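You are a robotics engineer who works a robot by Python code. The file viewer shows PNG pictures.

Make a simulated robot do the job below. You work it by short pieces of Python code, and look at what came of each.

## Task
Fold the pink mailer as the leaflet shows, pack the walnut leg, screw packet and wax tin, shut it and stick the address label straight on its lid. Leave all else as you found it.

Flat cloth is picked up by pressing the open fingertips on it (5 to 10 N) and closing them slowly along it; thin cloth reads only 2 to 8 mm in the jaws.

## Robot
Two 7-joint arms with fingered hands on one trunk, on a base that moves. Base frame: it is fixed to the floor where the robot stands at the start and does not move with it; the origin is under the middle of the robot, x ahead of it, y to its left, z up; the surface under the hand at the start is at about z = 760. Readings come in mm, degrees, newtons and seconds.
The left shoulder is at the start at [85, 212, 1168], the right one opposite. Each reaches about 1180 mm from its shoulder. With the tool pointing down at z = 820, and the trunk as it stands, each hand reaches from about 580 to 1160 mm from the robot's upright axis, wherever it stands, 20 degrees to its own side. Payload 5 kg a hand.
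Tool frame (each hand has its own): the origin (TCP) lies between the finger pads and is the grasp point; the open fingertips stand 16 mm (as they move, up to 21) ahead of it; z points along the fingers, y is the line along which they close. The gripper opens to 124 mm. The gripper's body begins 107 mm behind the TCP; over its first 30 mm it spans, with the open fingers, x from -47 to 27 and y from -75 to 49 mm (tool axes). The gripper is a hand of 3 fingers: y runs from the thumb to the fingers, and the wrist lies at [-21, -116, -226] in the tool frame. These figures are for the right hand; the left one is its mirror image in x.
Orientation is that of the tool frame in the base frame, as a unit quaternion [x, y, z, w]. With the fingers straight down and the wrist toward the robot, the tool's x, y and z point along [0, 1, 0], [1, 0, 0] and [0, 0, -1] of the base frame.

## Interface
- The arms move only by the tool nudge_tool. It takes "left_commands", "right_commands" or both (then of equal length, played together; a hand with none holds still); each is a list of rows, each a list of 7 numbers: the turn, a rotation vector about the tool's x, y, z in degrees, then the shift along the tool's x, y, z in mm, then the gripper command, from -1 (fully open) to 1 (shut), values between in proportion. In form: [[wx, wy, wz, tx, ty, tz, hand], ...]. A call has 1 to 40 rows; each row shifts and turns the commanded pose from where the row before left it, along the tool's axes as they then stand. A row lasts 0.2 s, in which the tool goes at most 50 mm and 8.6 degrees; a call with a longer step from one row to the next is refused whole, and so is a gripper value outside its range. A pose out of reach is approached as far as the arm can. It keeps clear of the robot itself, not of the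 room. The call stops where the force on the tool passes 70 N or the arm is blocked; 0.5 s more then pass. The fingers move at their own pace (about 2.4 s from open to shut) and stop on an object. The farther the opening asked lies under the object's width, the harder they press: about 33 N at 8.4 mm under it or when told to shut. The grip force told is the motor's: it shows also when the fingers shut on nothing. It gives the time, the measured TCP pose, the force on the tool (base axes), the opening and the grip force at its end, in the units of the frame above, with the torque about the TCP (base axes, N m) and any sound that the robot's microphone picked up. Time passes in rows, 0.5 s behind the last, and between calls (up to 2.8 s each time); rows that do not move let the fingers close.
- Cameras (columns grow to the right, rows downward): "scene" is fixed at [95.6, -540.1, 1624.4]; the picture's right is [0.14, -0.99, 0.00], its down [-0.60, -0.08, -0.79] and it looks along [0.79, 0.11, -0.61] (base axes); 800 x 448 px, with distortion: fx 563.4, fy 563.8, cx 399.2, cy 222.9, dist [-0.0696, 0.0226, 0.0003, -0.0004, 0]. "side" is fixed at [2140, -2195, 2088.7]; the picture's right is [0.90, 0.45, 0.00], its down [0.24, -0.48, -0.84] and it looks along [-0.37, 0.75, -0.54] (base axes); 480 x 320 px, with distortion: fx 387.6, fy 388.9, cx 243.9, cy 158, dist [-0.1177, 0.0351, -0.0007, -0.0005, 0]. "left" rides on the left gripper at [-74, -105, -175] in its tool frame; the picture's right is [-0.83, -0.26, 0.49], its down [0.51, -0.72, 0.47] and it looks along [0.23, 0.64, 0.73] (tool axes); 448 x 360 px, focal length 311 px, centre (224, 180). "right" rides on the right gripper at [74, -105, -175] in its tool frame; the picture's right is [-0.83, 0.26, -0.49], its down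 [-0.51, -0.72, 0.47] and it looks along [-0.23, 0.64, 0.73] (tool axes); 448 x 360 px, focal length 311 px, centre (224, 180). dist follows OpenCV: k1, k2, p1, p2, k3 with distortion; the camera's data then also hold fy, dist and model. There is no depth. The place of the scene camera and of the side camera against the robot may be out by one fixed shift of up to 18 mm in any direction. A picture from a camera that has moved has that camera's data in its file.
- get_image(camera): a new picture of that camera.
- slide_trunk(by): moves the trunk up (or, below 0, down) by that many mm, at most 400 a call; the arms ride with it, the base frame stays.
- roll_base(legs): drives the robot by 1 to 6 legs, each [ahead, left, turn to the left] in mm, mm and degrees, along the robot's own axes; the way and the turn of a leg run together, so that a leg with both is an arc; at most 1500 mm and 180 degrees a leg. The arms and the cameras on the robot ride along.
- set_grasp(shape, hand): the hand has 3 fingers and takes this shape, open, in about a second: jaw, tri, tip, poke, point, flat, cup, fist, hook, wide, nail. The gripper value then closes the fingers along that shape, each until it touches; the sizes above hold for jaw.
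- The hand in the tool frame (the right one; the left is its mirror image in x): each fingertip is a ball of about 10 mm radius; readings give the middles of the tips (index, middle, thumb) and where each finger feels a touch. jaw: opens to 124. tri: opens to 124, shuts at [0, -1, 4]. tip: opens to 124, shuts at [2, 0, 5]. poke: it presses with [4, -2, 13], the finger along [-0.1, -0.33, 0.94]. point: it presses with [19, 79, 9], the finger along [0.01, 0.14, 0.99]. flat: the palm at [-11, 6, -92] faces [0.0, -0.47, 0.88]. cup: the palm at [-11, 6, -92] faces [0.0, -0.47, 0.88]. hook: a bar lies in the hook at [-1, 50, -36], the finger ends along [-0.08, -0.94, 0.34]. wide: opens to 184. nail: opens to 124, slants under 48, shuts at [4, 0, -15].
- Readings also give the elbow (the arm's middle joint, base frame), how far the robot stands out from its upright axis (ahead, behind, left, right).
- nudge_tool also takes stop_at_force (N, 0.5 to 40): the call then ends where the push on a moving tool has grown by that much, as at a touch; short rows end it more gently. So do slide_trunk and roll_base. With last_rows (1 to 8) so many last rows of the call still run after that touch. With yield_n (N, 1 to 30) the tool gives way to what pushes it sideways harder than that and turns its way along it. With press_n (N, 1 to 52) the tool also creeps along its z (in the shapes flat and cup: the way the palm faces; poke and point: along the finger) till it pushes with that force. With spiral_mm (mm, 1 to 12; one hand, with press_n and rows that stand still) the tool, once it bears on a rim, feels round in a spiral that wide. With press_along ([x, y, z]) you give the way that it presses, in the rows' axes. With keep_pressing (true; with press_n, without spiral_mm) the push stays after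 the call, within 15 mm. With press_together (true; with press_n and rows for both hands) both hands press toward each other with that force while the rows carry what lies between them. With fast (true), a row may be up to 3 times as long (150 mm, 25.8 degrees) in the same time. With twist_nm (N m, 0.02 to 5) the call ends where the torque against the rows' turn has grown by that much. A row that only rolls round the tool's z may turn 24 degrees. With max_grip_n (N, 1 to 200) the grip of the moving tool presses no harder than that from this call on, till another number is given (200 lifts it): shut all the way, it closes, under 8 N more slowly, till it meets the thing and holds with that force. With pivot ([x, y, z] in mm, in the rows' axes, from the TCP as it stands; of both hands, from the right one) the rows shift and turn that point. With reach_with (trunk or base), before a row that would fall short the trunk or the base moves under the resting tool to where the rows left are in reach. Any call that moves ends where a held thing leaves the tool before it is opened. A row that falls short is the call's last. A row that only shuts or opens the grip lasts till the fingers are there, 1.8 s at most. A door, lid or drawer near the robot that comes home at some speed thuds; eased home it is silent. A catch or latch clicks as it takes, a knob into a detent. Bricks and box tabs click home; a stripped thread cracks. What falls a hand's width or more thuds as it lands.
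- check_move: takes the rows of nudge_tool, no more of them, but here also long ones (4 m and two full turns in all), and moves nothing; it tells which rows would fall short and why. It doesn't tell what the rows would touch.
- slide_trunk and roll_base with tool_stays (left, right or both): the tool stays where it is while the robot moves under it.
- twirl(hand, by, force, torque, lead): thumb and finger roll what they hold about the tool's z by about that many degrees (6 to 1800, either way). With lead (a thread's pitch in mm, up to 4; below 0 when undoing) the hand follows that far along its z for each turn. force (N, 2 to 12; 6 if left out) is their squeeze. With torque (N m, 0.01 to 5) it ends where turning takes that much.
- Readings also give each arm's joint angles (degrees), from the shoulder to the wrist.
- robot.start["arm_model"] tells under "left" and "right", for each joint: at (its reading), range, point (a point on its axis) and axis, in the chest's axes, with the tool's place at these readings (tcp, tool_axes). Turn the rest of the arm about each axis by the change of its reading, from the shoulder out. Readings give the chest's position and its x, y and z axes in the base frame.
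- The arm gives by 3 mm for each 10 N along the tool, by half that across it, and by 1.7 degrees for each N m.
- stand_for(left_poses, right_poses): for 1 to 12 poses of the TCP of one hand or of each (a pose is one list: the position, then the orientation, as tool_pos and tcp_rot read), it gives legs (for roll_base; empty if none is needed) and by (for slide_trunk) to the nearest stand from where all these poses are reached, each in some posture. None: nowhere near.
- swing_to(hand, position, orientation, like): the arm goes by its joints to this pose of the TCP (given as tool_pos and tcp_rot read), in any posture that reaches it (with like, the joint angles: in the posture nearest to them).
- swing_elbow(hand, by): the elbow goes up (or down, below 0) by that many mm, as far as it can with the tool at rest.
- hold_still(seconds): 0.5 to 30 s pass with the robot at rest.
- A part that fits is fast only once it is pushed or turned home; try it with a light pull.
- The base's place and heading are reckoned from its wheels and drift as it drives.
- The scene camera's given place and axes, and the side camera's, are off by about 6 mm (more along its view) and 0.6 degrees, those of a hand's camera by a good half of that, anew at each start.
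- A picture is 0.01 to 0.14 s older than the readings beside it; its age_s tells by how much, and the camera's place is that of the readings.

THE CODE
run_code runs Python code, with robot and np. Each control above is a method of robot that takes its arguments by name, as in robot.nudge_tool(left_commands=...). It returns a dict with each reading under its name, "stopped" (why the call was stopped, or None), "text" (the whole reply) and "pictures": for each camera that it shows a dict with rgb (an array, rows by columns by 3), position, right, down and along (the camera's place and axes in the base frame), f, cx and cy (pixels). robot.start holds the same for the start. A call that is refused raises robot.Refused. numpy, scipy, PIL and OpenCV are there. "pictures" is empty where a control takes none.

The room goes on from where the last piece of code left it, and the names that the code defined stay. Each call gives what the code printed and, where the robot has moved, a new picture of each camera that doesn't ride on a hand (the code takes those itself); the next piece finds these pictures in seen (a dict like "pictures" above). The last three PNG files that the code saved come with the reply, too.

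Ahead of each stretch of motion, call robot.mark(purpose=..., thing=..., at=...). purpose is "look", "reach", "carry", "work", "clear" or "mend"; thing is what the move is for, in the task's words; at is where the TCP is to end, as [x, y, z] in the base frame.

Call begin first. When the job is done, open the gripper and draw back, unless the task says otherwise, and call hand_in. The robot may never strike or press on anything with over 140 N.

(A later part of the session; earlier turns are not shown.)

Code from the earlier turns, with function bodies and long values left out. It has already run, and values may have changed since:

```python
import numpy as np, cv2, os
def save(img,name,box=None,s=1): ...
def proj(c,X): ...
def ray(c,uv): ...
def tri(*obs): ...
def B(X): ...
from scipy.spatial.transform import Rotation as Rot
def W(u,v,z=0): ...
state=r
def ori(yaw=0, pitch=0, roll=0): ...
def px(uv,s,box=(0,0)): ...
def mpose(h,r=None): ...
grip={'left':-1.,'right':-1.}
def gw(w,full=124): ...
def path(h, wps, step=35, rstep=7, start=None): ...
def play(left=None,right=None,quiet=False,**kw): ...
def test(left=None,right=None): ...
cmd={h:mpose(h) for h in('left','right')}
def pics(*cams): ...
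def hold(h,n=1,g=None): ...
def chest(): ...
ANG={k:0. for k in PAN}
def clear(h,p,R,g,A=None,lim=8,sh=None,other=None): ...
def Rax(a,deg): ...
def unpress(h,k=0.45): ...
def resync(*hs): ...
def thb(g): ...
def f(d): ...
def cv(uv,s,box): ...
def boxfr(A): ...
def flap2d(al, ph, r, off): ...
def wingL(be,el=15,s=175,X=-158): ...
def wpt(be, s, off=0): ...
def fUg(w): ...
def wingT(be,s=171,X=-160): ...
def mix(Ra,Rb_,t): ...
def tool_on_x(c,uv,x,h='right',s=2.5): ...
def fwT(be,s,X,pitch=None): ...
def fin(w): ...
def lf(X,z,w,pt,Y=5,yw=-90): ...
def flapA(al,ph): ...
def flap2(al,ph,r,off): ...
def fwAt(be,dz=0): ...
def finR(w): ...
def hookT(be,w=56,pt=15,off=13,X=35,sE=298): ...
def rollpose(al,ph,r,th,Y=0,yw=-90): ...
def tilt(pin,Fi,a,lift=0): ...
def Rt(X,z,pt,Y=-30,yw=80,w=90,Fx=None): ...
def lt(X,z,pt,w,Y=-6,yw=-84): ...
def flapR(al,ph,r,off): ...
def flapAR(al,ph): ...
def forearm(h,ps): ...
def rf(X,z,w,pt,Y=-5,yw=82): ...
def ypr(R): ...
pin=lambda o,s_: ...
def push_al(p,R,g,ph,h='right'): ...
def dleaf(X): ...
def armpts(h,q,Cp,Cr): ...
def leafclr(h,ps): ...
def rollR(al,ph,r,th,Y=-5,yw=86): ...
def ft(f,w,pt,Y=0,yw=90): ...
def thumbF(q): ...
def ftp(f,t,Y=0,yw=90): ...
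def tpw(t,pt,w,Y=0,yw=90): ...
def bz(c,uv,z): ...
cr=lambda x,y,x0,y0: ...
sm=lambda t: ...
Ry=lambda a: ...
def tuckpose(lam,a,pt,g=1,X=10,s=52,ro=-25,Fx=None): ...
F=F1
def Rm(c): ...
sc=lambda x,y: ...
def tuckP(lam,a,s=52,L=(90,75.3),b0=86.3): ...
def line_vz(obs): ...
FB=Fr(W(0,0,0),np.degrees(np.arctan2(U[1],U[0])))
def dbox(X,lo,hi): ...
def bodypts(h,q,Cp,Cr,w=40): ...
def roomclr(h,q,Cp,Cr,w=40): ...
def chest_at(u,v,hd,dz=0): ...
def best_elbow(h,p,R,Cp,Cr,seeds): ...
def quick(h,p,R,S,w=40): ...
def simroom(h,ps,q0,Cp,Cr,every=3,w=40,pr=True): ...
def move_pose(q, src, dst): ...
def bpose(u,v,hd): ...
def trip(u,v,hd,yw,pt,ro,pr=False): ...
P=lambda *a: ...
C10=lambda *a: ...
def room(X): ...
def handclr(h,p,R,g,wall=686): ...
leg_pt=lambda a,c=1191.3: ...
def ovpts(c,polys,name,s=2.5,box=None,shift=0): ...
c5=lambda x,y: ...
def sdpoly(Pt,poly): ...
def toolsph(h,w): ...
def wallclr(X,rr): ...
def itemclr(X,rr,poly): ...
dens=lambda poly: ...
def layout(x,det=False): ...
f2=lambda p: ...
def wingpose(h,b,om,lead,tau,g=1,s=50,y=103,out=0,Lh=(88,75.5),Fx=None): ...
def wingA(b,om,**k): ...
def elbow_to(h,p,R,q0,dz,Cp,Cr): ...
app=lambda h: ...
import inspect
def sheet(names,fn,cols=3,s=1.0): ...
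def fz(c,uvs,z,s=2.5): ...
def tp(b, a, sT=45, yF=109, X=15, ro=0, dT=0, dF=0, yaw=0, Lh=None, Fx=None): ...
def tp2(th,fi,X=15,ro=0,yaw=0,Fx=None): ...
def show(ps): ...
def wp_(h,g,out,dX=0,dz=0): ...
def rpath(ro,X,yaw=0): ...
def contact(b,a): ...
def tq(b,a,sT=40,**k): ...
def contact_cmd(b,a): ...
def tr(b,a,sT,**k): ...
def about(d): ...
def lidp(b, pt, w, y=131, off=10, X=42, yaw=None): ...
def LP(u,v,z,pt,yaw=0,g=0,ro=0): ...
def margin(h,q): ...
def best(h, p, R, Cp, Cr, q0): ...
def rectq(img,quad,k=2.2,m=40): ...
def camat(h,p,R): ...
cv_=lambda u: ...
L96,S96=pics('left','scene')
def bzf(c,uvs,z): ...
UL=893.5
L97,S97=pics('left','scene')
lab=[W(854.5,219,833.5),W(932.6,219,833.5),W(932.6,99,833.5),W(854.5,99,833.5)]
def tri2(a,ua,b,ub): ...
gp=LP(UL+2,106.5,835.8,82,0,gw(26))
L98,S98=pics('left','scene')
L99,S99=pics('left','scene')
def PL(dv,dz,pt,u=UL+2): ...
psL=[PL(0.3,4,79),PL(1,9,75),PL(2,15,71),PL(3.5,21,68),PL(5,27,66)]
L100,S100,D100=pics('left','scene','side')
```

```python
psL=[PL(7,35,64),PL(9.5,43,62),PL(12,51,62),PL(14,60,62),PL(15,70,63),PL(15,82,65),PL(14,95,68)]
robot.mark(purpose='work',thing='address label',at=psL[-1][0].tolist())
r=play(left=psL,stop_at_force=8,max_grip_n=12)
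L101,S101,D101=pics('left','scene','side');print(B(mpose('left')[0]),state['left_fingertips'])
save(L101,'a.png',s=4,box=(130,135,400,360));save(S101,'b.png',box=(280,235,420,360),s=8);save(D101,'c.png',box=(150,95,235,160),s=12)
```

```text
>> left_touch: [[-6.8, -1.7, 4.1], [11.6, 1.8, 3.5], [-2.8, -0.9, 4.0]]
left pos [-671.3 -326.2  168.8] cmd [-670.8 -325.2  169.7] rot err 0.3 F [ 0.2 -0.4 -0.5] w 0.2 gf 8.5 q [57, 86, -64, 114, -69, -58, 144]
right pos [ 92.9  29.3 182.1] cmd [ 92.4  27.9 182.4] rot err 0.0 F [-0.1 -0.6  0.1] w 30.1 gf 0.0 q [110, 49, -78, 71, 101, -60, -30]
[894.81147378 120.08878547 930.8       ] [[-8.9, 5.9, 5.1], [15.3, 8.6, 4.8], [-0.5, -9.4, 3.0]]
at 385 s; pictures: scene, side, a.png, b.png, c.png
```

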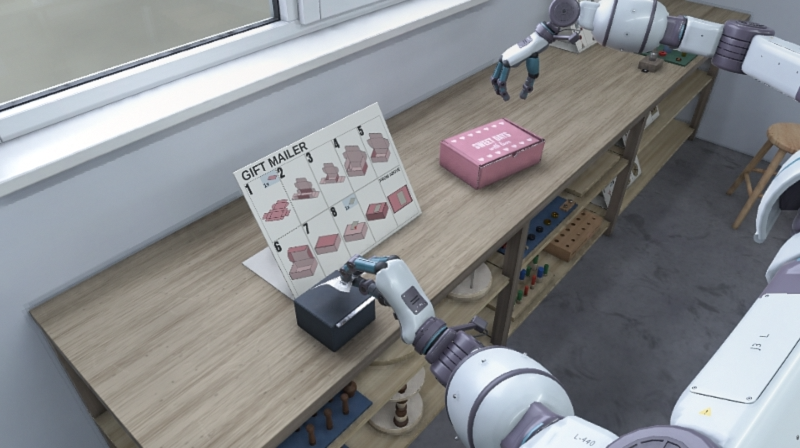

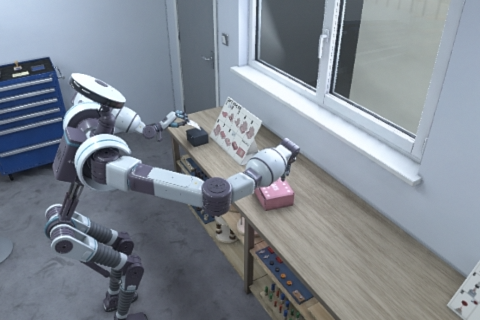

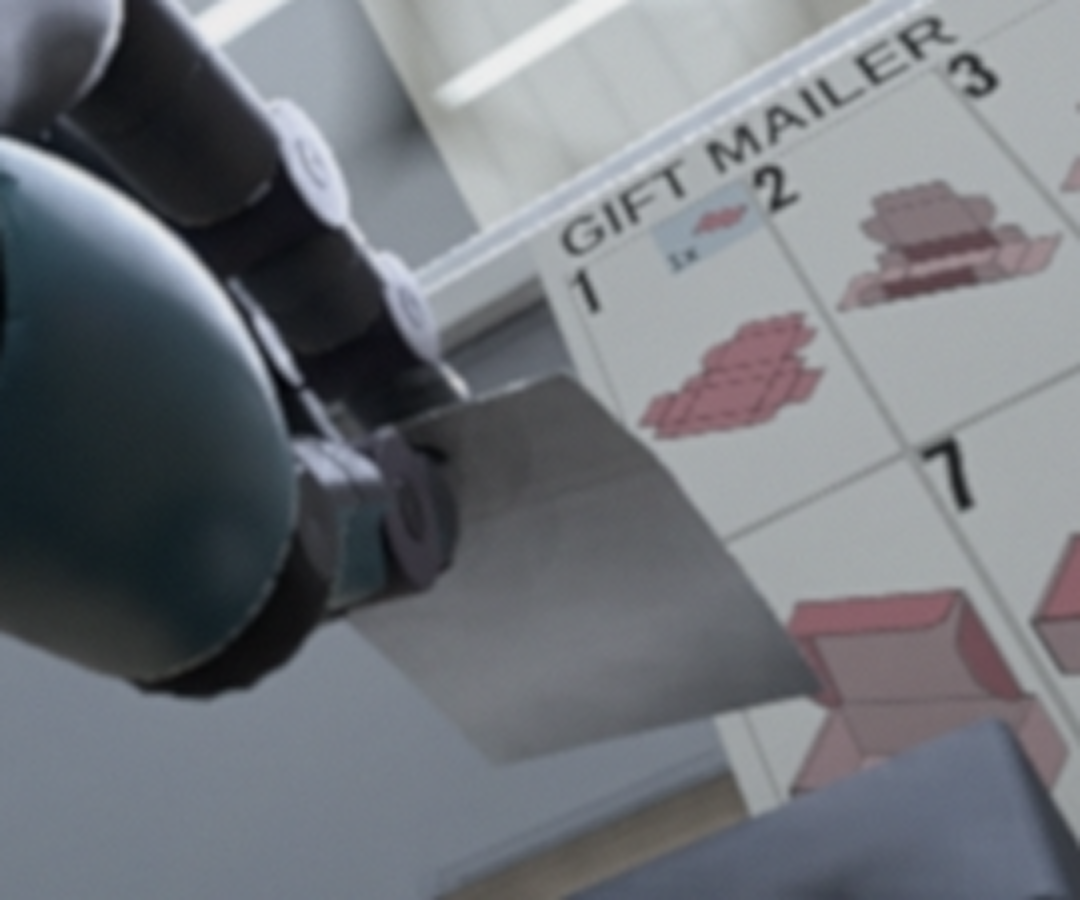

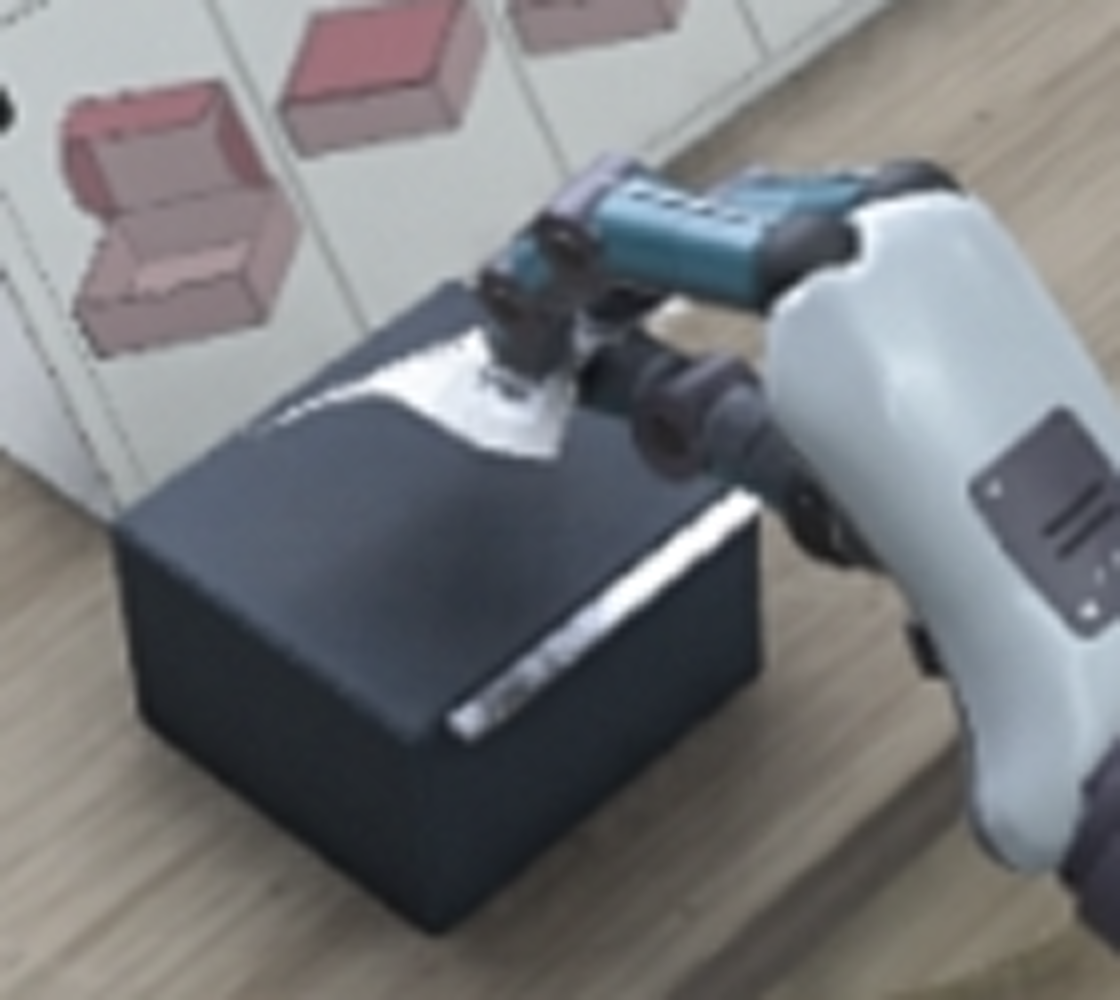

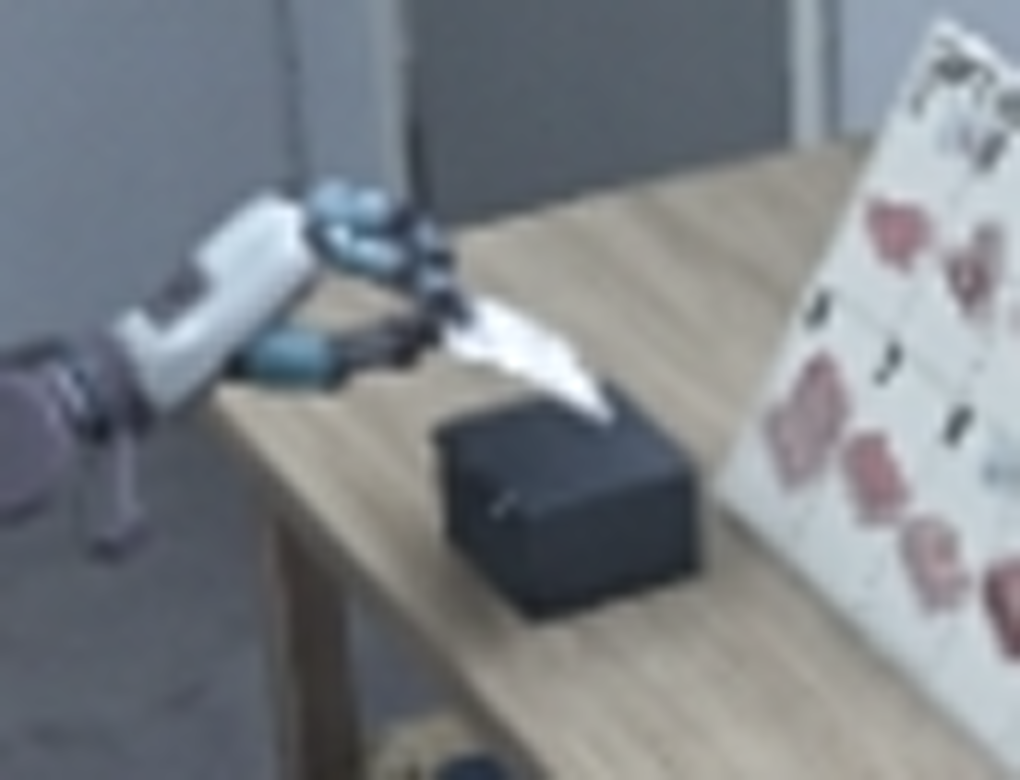

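```python
def shifted(c,d):
    c=dict(c);c['position']=c['position']+FB.R@np.array(d,float);return c
Sx=shifted(S101,(10,-1,0));Dx=shifted(D101,(10,-1,0))
bl=(130,135,400,360);bs_=(280,235,420,360);bd=(150,95,235,160)
pL,RL=mpose('left')
fl=tri2(L101,px((503,765),4,bl),Sx,px((248,435),8,bs_));fr=tri2(L101,px((822,692),4,bl),Dx,px((612,422),12,bd))
print('far left',B(fl)-B(pL),'far right',B(fr)-B(pL),np.linalg.norm(fl-fr))
# far right from its distance to the far left corner
d=ray(L101,px((822,692),4,bl))[0];d/=np.linalg.norm(d)
for t in range(250,330,10):
    X=L101['position']+t*d;print(t,(B(X)-B(pL)).round(),round(np.linalg.norm(X-fl)),end=' | ')
print()
d=ray(L101,px((565,373),4,bl))[0];d/=np.linalg.norm(d)
for t in range(190,215,5): print(t,(B(L101['position']+t*d)-B(pL)).round(),end=' | ')
```

```text
far left [-39.88414055  89.63931989 -63.07162938] far right [ 29.03574085  90.8694483  -70.86091604] 69.36956289340738
250 [ 38.  46. -68.] 90 | 260 [ 37.  55. -70.] 84 | 270 [ 35.  65. -71.] 80 | 280 [ 34.  75. -73.] 76 | 290 [ 32.  85. -75.] 73 | 300 [ 31.  94. -76.] 72 | 310 [ 30. 104. -78.] 73 | 320 [ 28. 114. -79.] 74 | 
190 [ 36. -14.  -5.] | 195 [35. -9. -5.] | 200 [34. -4. -4.] | 205 [33.  1. -4.] | 210 [32.  6. -3.] |
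at 385 s; pictures: none, as the robot has not moved
```

```python
def LB(X,Y,z,pt,yaw=0,rl=-6,g=1): return (F.w((X,Y,z)),F.R@Rax((0,0,1),yaw)@Rax((0,1,0),rl)@ori(0,pt),g)
hov=LB(19,-30,162,72)
from scipy.interpolate import CubicSpline
def smooth(p0,R0,vias,end,n):
    Pp=np.array([p0]+vias+[end[0]]);d=np.r_[0,np.cumsum(np.linalg.norm(np.diff(Pp,axis=0),axis=1))];d/=d[-1]
    cs=CubicSpline(d,Pp,bc_type='natural');t=np.arange(1,n+1)/n
    k=0.22;s=np.where(t<k,t*t/(2*k),np.where(t>1-k,1-k-(1-t)**2/(2*k),t-k/2))/(1-k)
    return [(cs(x),mix(R0,end[1],x),end[2]) for x in s]
psL=smooth(*cmd['left'],[W(1270,150,948)],hov,24)
print(max(np.linalg.norm(a[0]-b[0]) for a,b in zip(psL[:-1],psL[1:])))
print(simroom('left',psL,state['left_joint angles'],*chest(),every=5));test(left=psL)
ANG['lid']=180-ANG['bw']+1.7
print([clear('left',p,R,g,ANG,25,other=('right',*cmd['right'],grip['right'])) for p,R,g in psL[-5:]])
```

```text
40.445350932683176
   0 [899.0, 121.0, 932.0] [57, 86, -64, 114, -69, -57, 144] 0.0 elbow [690.0, -453.0, 1149.0] {'disp': 67}
   5 [1031.0, 126.0, 941.0] [60, 76, -64, 122, -63, -59, 127] 0.0 elbow [709.0, -413.0, 1084.0] {}
   10 [1232.0, 144.0, 948.0] [65, 55, -66, 123, -57, -63, 105] 0.0 elbow [799.0, -314.0, 962.0] {}
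   15 [1428.0, 186.0, 942.0] [71, 31, -70, 111, -58, -64, 97] 0.0 elbow [955.0, -218.0, 887.0] {}
   20 [1602.0, 238.0, 927.0] [76, 11, -73, 89, -62, -61, 102] 0.0 elbow [1118.0, -164.0, 878.0] {}
   23 [1635.0, 249.0, 924.0] [77, 7, -74, 84, -63, -61, 104] 0.0 elbow [1150.0, -157.0, 882.0] {}
(array([ 76.92551973,   7.14764824, -73.55806381,  84.06004928,
       -63.3734606 , -60.64067234, 103.58599819]), {'leaf': 234, 'gus': 291, 'sill': 420, 'wall': 462, 'bench': 70, 'disp': 67})
check(24 rows): every row is in reach
left fingertips at the last pose, as now bent (base frame): [[1522.0, -670.0, 930.0], [1505.0, -651.0, 929.0], [1512.0, -669.0, 915.0]]
[{}, {}, {}, {}, {}]
at 385 s; pictures: scene, side
```

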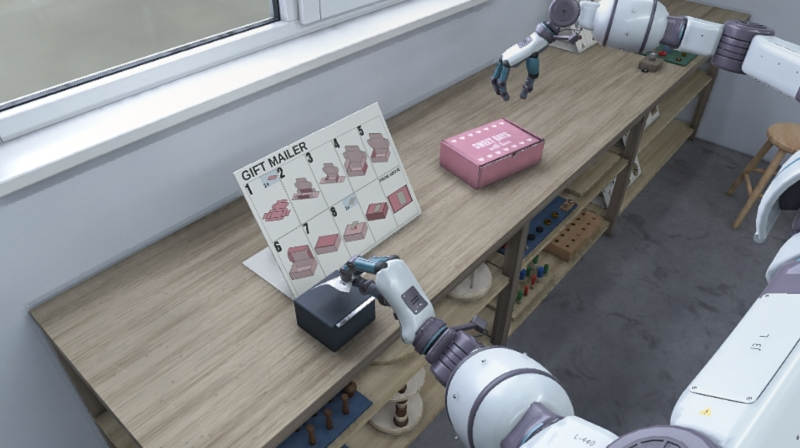

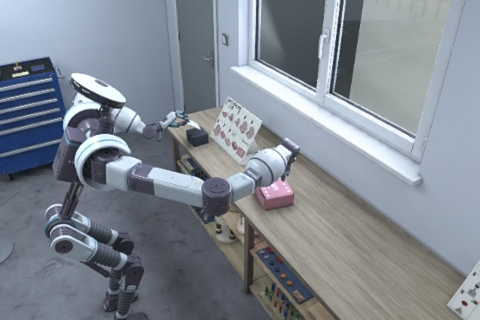

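```python
hov=LB(19,-30,166,72)
psL=smooth(*cmd['left'],[W(1270,150,955)],hov,26)
robot.mark(purpose='carry',thing='address label',at=hov[0].tolist())
r=play(left=psL,max_grip_n=12)
L102,R102,S102=pics('left','right','scene');print(state['left_fingertips'])
tgt=[F.w((18+sx*38,5.5+sy*59,75.5+sy*1.7)) for sx,sy in((-1,1),(1,1),(1,-1),(-1,-1))]
ovpts(L102,[tgt],'a.png');ovpts(R102,[tgt],'b.png');save(S102,'c.png',box=(420,80,600,220),s=6)
```

```text
>> left_touch: [[-5.3, -3.5, 3.6], [10.9, 1.7, 3.5], [-1.2, -2.0, 3.7]]
left pos [ 18.2 -29.8 167.2] cmd [ 19. -30. 166.] rot err 0.3 F [ 1.2 -0.1  0.1] w 0.2 gf 8.0 q [78, 8, -75, 84, -62, -62, 104]
right pos [ 93.3  28.1 181.9] cmd [ 92.4  27.9 182.4] rot err 0.0 F [-0.2  1.1  0.4] w 30.1 gf 0.1 q [110, 49, -78, 71, 101, -60, -30]
[[-7.2, 4.2, 5.1], [15.7, 8.2, 5.6], [1.8, -10.2, 3.5]]
at 390 s; pictures: scene, side, a.png, b.png, c.png
```

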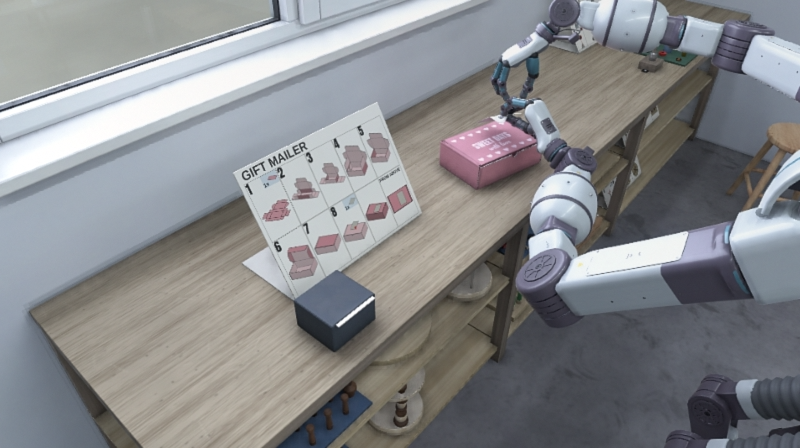

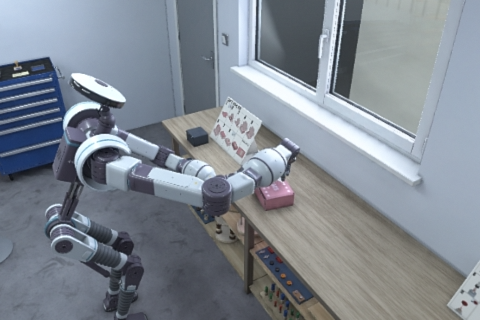

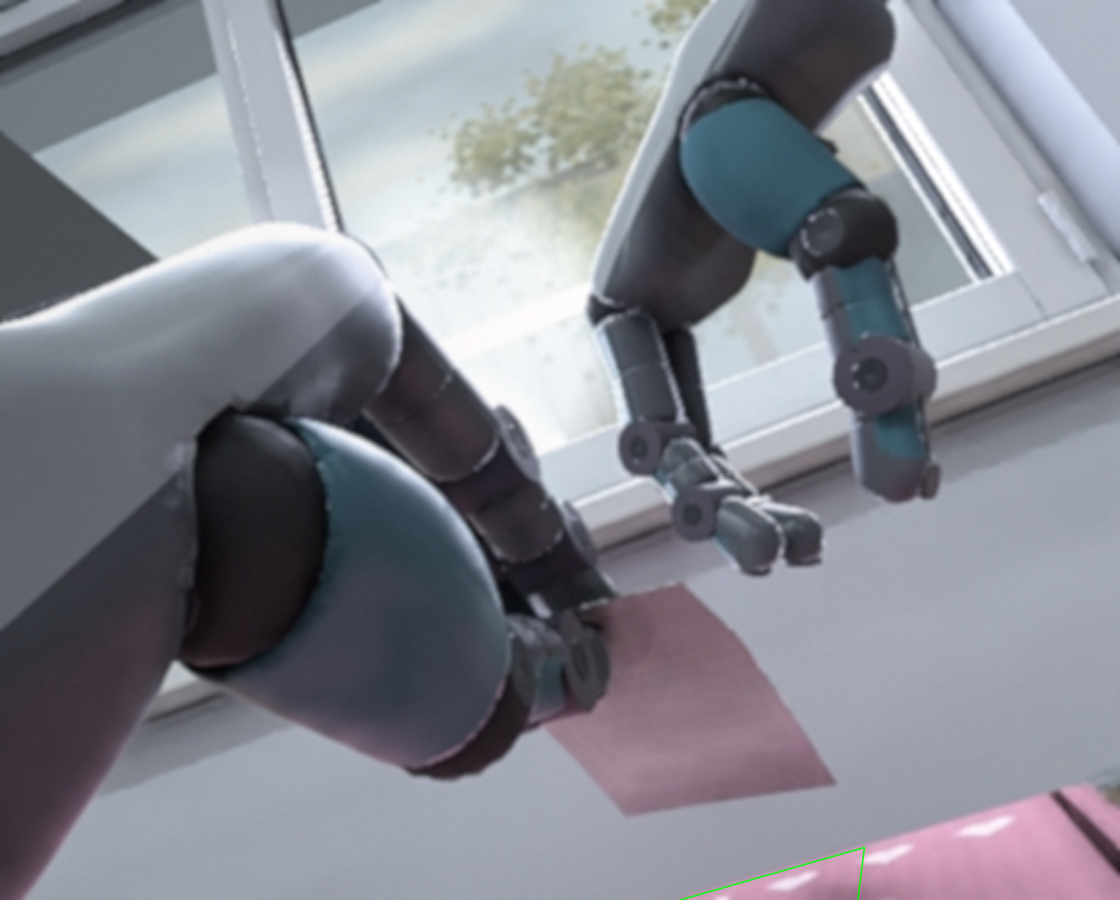

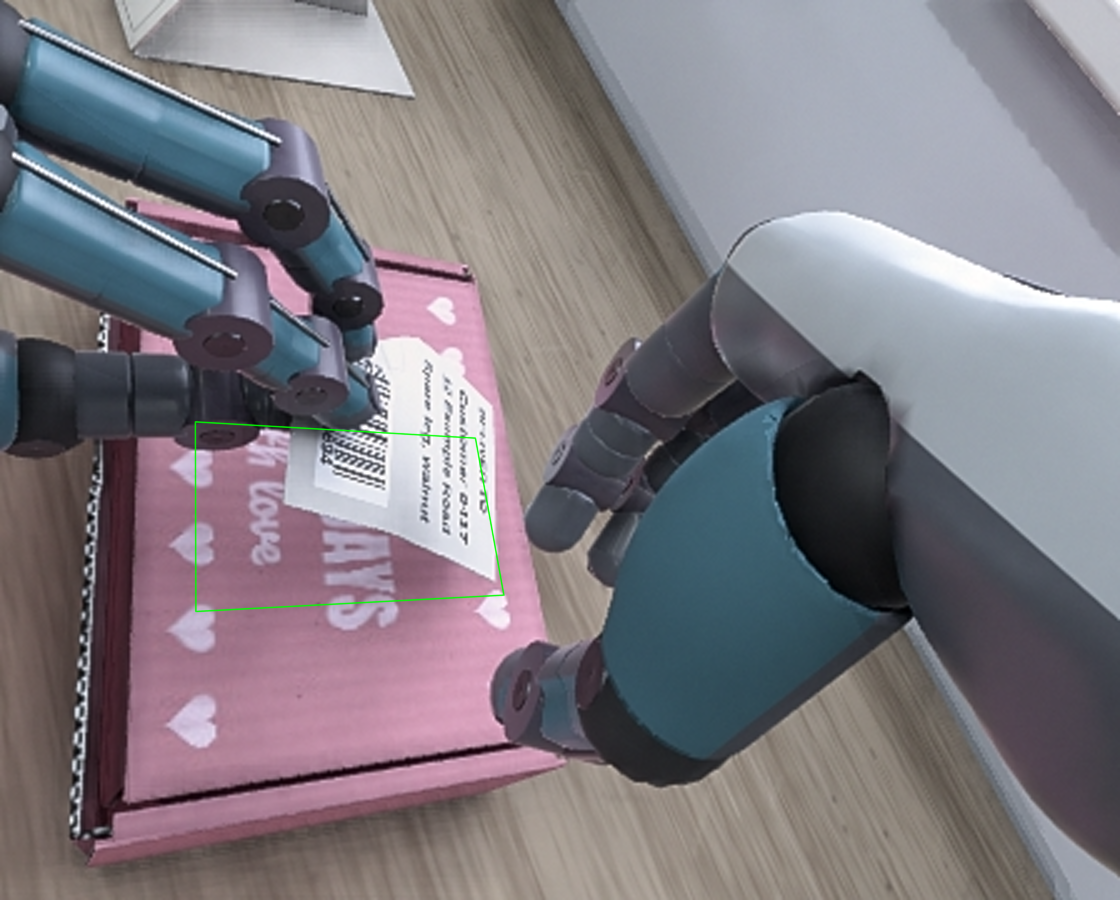

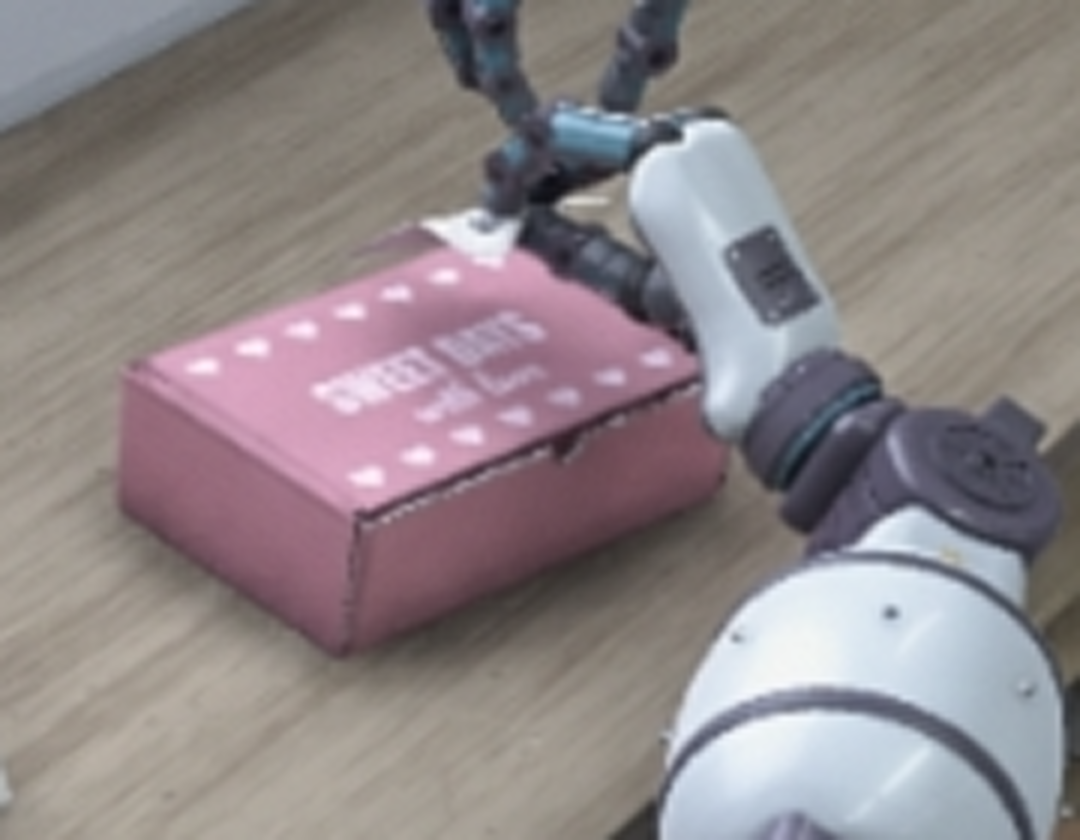

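```python
save(R102,'a.png',box=(100,120,220,245),s=8);save(L102,'b.png',box=(205,220,345,340),s=7)
```

```text
at 390 s; pictures: a.png, b.png
```

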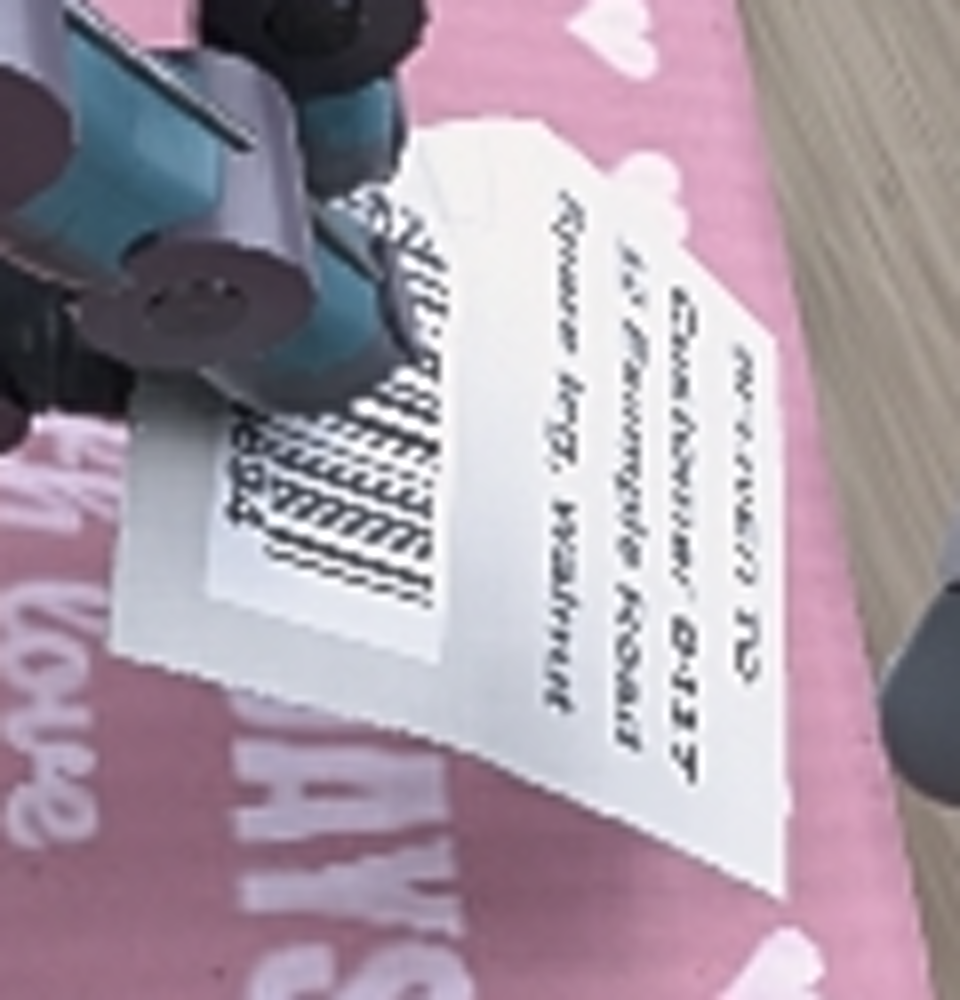

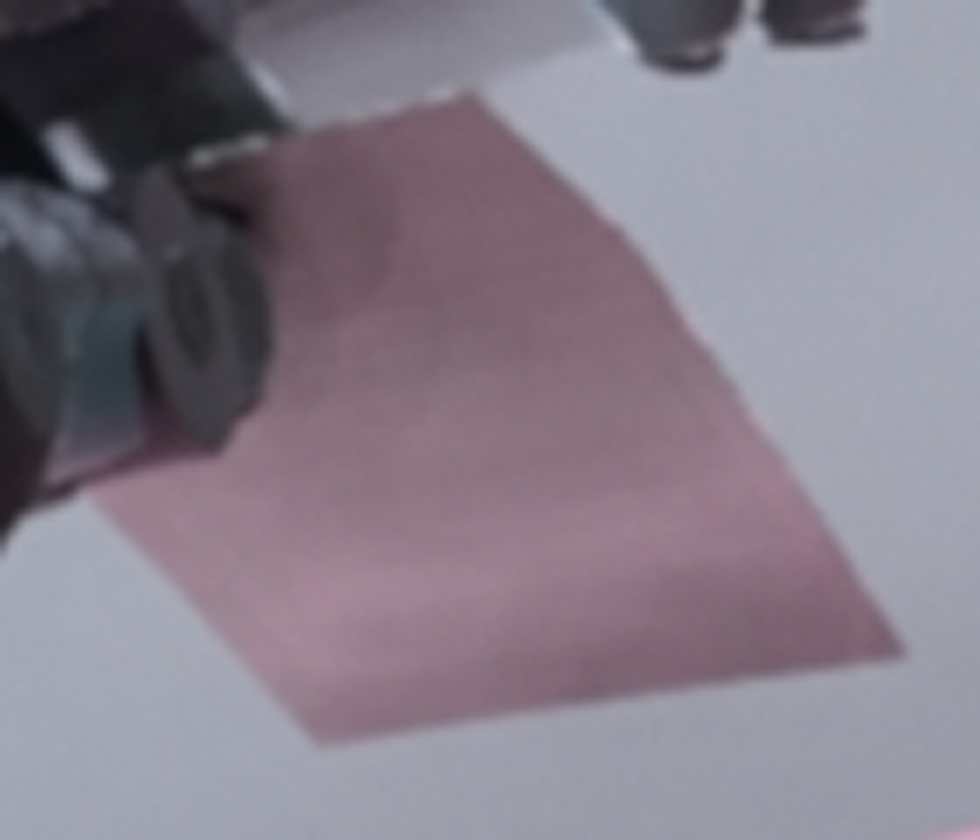

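```python
bR=(100,120,220,245);bL=(205,220,345,340)
def tri3(a,ua,b,ub):
    X=tri2(a,ua,b,ub);return F.l(X).round(1),(proj(a,X)[0]-ua).round(1),(proj(b,X)[0]-ub).round(1)
for nm,uL,uR in(('far right',(910,657),(784,900)),('far left',(318,747),(778,338)),('near right',(476,90),(108,652))):
    print(nm,tri3(L102,px(uL,7,bL),R102,px(uR,8,bR)))
print(F.l(mpose('left')[0]))
# cross-check of the two cameras on the lid's hearts
print(fz(R102,[(441,310),(195,545),(192,720)],76),fz(L102,[(985,827),(888,855),(795,881)],77.5))
```

```text
far right (array([57.6, 50.1, 98.5]), array([-0.4,  0. ]), array([0. , 0.3]))
far left (array([-17.4,  59.1, 107.9]), array([-1. , -0.1]), array([0.2, 0.8]))
near right (array([ 55.5, -42.7, 160.2]), array([-0.2,  0. ]), array([0.1, 0.2]))
[ 18.2088388  -29.76490855 167.2       ]
[[-93.9  59.1  76. ]
 [ 32.4 -53.8  76. ]
 [ 92.9 -54.8  76. ]] [[92.6 44.3 77.5]
 [64.4 43.3 77.5]
 [35.6 43.4 77.5]]
at 390 s; pictures: none, as the robot has not moved
```

```python
save(S102,'a.png',box=(470,100,540,140),s=16)
# scene offset from the lid's hearts
print(bzf(S102,[px(u,6,(420,80,600,220)) for u in[(203,367),(367,477),(657,358)]],838))
print(B(F.w([(-93.9,61,76),(-93.5,-52,73),(93.5,-52,73)])).round(1))
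```

```text
[[1529.6  374.4  838. ]
 [1497.9  260.5  838. ]
 [1681.2  218.3  838. ]]
[[1546.1  363.4  838. ]
 [1520.3  253.3  835. ]
 [1702.3  210.1  835. ]]
at 390 s; pictures: a.png
```

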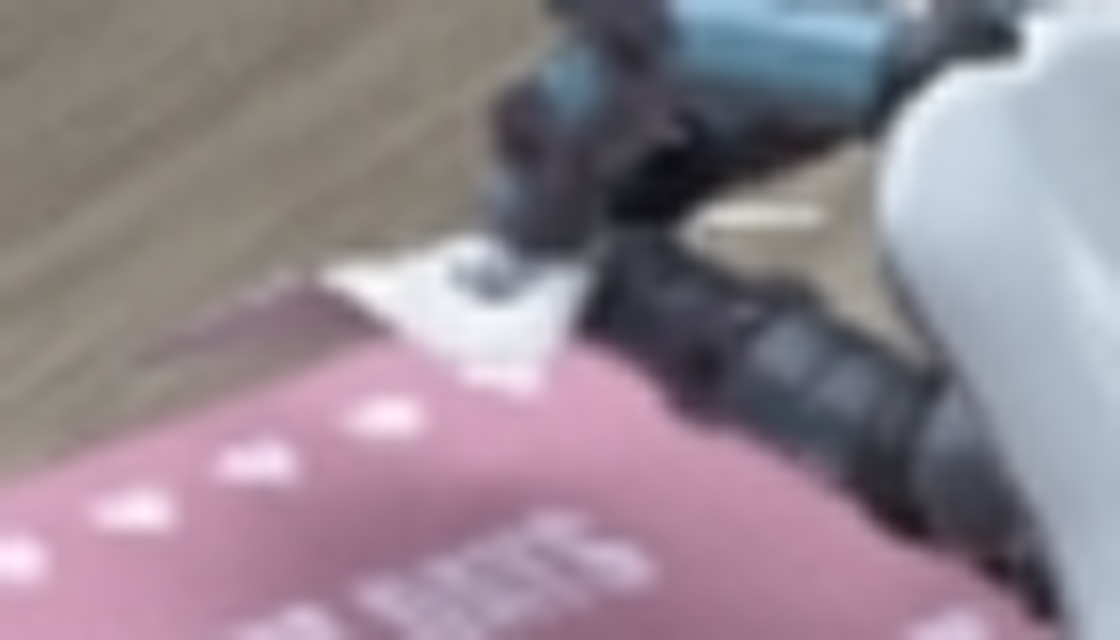

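```python
Sx=shifted(S102,(17,-10,0));bs_=(470,100,540,140)
for nm,u,Xs in(('near right',(830,213),(55.5,)),('far left',(135,358),(-17.4,)),('near left',(545,380),(-20,-16,-12))):
    d=ray(Sx,px(u,16,bs_))[0];o=F.l(Sx['position']);dl=F.R.T@d
    print(nm,[(o+dl*(X-o[0])/dl[0]).round(1).tolist() for X in Xs])
```

```text
near right [[55.5, -41.5, 163.1]]
far left [[-17.4, 48.9, 118.2]]
near left [[-20.0, -49.9, 157.2], [-16.0, -46.3, 154.4], [-12.0, -42.6, 151.7]]
at 390 s; pictures: none, as the robot has not moved
```

```python
p0,R0=cmd['left']
Qc=F.R@Rot.from_rotvec(np.array([0,0.80,-0.60])*np.radians(-9.5)).as_matrix()@F.R.T
h2=(p0+F.R@np.array([-1.5,6,-16.]),Qc@R0,1)
psL=path('left',[h2],step=5,rstep=2.5)
robot.mark(purpose='carry',thing='address label',at=h2[0].tolist())
r=play(left=psL,max_grip_n=12)
L103,R103,S103=pics('left','right','scene');print(state['left_fingertips'])
tgt=[F.w((18+sx*38,4+sy*57,75.5+sy*1.7)) for sx,sy in((-1,1),(1,1),(1,-1),(-1,-1))]
bR=(100,130,220,255);bL=(205,220,365,350)
ovpts(R103,[tgt],'a.png',s=8,box=bR);ovpts(L103,[tgt],'b.png',s=7,box=bL)
```

```text
>> left_touch: [[-6.2, -2.3, 3.5], [10.6, 2.7, 3.7], [-1.5, -2.5, 3.5]]
left pos [ 16.  -25.5 149.7] cmd [ 17.5 -24.  150. ] rot err 0.2 F [-0.2 -0.1 -0.4] w 0.2 gf 7.8 q [75, 3, -72, 79, -65, -67, 109]
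right pos [ 93.3  28.1 181.4] cmd [ 92.4  27.9 182.4] rot err 0.1 F [ 0.4 -0.6 -0.1] w 30.1 gf 0.1 q [110, 49, -78, 71, 101, -60, -30]
[[-7.2, 4.2, 5.1], [15.7, 8.2, 5.6], [1.8, -10.2, 3.5]]
at 392 s; pictures: scene, side, a.png, b.png
```

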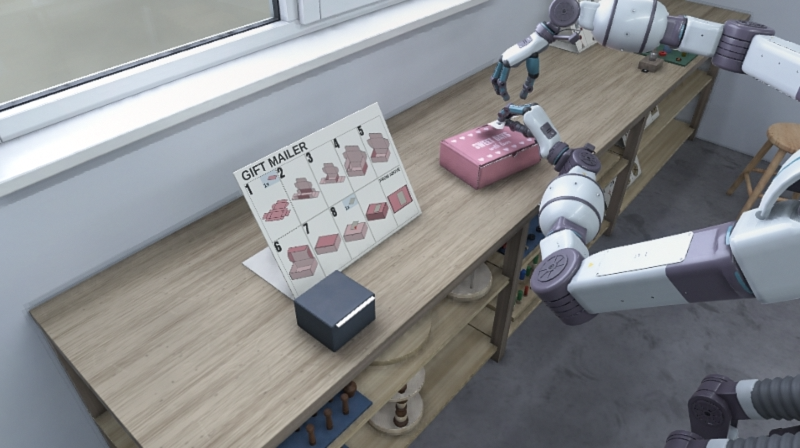

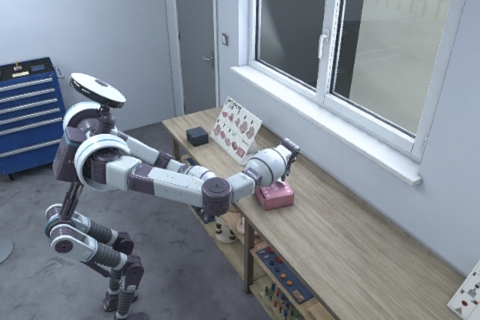

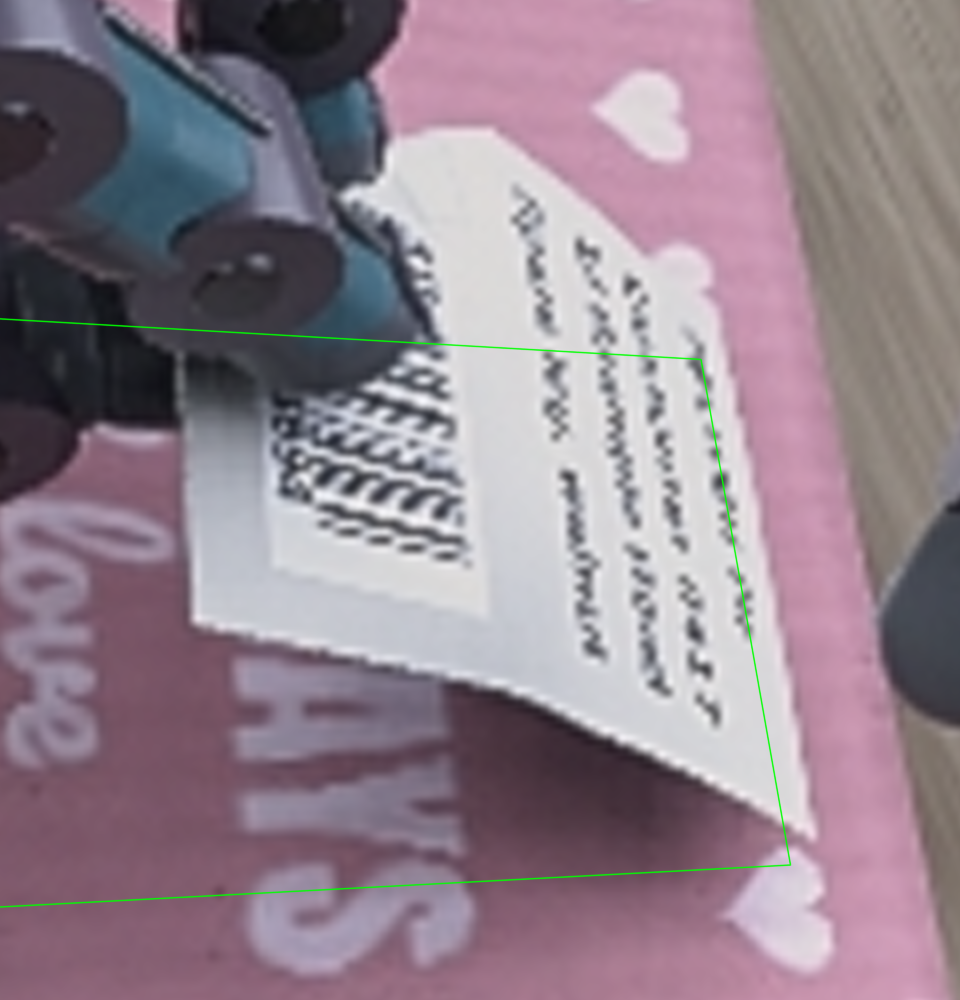

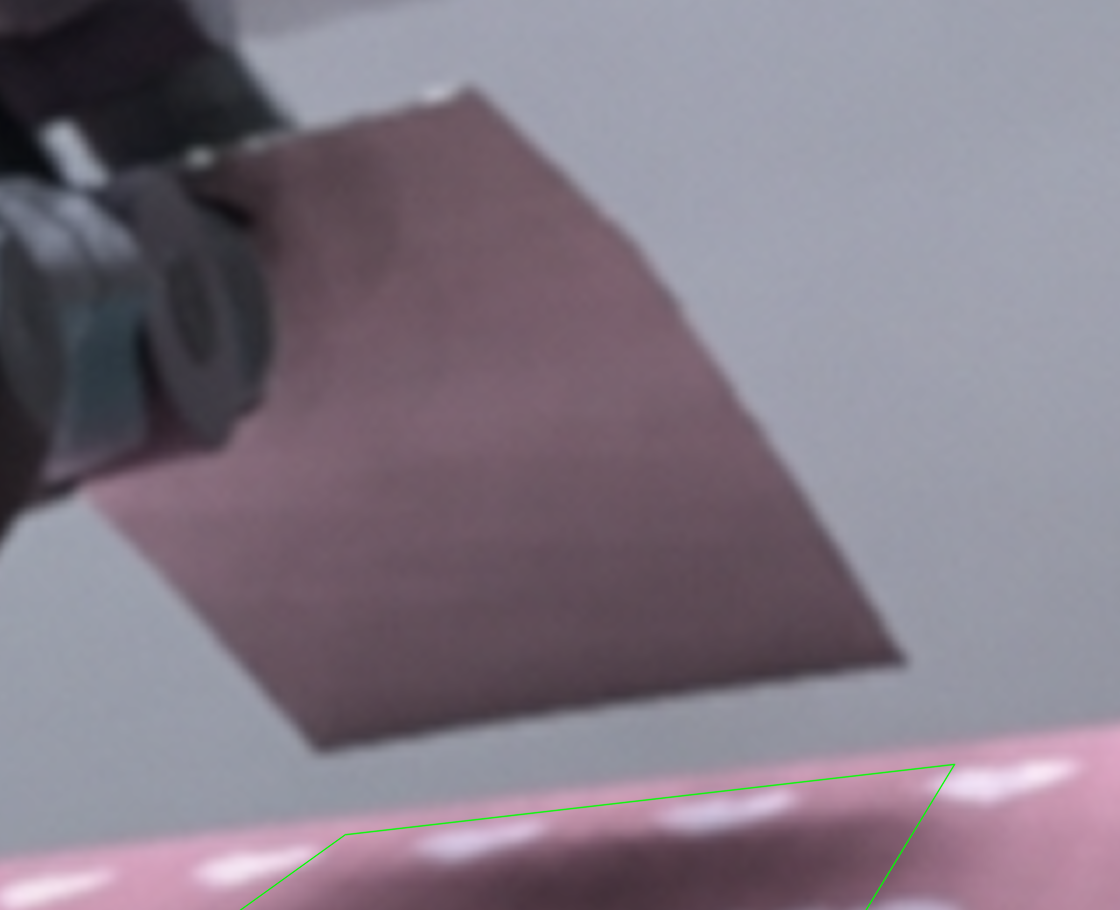

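```python
for nm,uL,uR in(('far right',(912,663),(818,842)),('far left',(316,754),(712,298)),('near right',(472,86),(194,622))):
    print(nm,tri3(L103,px(uL,7,bL),R103,px(uR,8,bR)))
print('lid back edge',fz(R103,[(480,280),(538,555)],77),' hearts',fz(R103,[(441,310),(494,610),(192,720),(195,545)],76))
print(ypr(cmd['left'][1]),(F.R.T@cmd['left'][1]).round(3))
```

```text
far right (array([55.8, 59.7, 88. ]), array([1.3, 0. ]), array([-0.2, -0.9]))
far left (array([-22.4,  59.3,  87.5]), array([-1.6, -0.3]), array([0.5, 1.2]))
near right (array([ 54.5, -33.5, 150.4]), array([1.7, 0.1]), array([-0.4, -1.3]))
lid back edge [[-117.6   84.3   77. ]
 [  38.4   85.1   77. ]]  hearts [[-93.6  58.8  76. ]
 [ 62.1  59.3  76. ]
 [ 93.  -54.9  76. ]
 [ 32.5 -53.9  76. ]]
(array([41. , 67.3]), array([-0.02,  0.95, -0.31])) [[-0.967 -0.254 -0.022]
 [-0.098  0.291  0.952]
 [-0.235  0.922 -0.307]]
at 392 s; pictures: none, as the robot has not moved
```

```python
p0,R0=cmd['left'];m0=F.l(mpose('left')[0]);off=F.l(p0)-m0
E=np.array([63.0,77.0])
def lay(th,dp,unroll,ch=104.8,X=17.3):
    a=np.radians(th);pos=np.array([X,E[0]-ch*np.cos(a),E[1]+ch*np.sin(a)])+off
    R=F.R@Rax((1,0,0),-dp)@F.R.T@R0@Rax((0,0,1),unroll)
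    return (F.w(pos),R,1)
psL=[(p0+F.R@np.array([1.3,3.3,-4]),R0,1),(p0+F.R@np.array([1.3,3.3,-8]),R0,1),lay(36.3,0,0,105.2),lay(33.5,1,0),lay(30.5,2.5,1),lay(27.5,4,2),lay(24.5,5.5,3.5)]
for q in psL: print(F.l(q[0]).round(1),(F.R.T@q[1])[:,[0,2]].T.round(2).tolist())
robot.mark(purpose='carry',thing='address label',at=psL[-1][0].tolist())
r=play(left=psL,max_grip_n=12)
L104,R104,S104=pics('left','right','scene');print(state['left_fingertips'])
tgt=[F.w((18+sx*38,6+sy*57,75.5+sy*1.7)) for sx,sy in((-1,1),(1,1),(1,-1),(-1,-1))]
bR=(80,135,220,255);bL=(205,220,365,350)
ovpts(R104,[tgt],'a.png',s=8,box=bR);ovpts(L104,[tgt],'b.png',s=7,box=bL);save(S104,'c.png',box=(440,95,560,175),s=9)
```

```text
[ 18.8 -20.7 146. ] [[-0.97, -0.1, -0.23], [-0.02, 0.95, -0.31]]
[ 18.8 -20.7 142. ] [[-0.97, -0.1, -0.23], [-0.02, 0.95, -0.31]]
[ 18.8 -20.3 139.6] [[-0.97, -0.1, -0.23], [-0.02, 0.95, -0.31]]
[ 18.8 -22.9 135.1] [[-0.97, -0.1, -0.23], [-0.02, 0.95, -0.32]]
[ 18.8 -25.8 130.5] [[-0.97, -0.1, -0.21], [-0.02, 0.94, -0.35]]
[ 18.8 -28.5 125.7] [[-0.98, -0.1, -0.2], [-0.02, 0.93, -0.37]]
[ 18.8 -30.9 120.8] [[-0.98, -0.1, -0.17], [-0.02, 0.92, -0.4]]
>> left_touch: [[-5.8, -2.2, 4.0], [11.1, 1.7, 3.7], [-0.5, -1.5, 4.0]]
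left pos [ 18.  -31.9 119.6] cmd [ 18.8 -30.9 120.8] rot err 0.1 F [-0.2 -0.4 -0.8] w 0.2 gf 8.9 q [75, 5, -73, 81, -60, -65, 103]
right pos [ 93.2  27.9 181.5] cmd [ 92.4  27.9 182.4] rot err 0.0 F [-0.1 -0.1 -0.2] w 30.1 gf 0.0 q [110, 49, -78, 71, 101, -60, -30]
[[-7.6, 4.7, 6.0], [15.7, 8.2, 5.6], [1.8, -10.2, 3.5]]
at 393 s; pictures: scene, side, a.png, b.png, c.png
```

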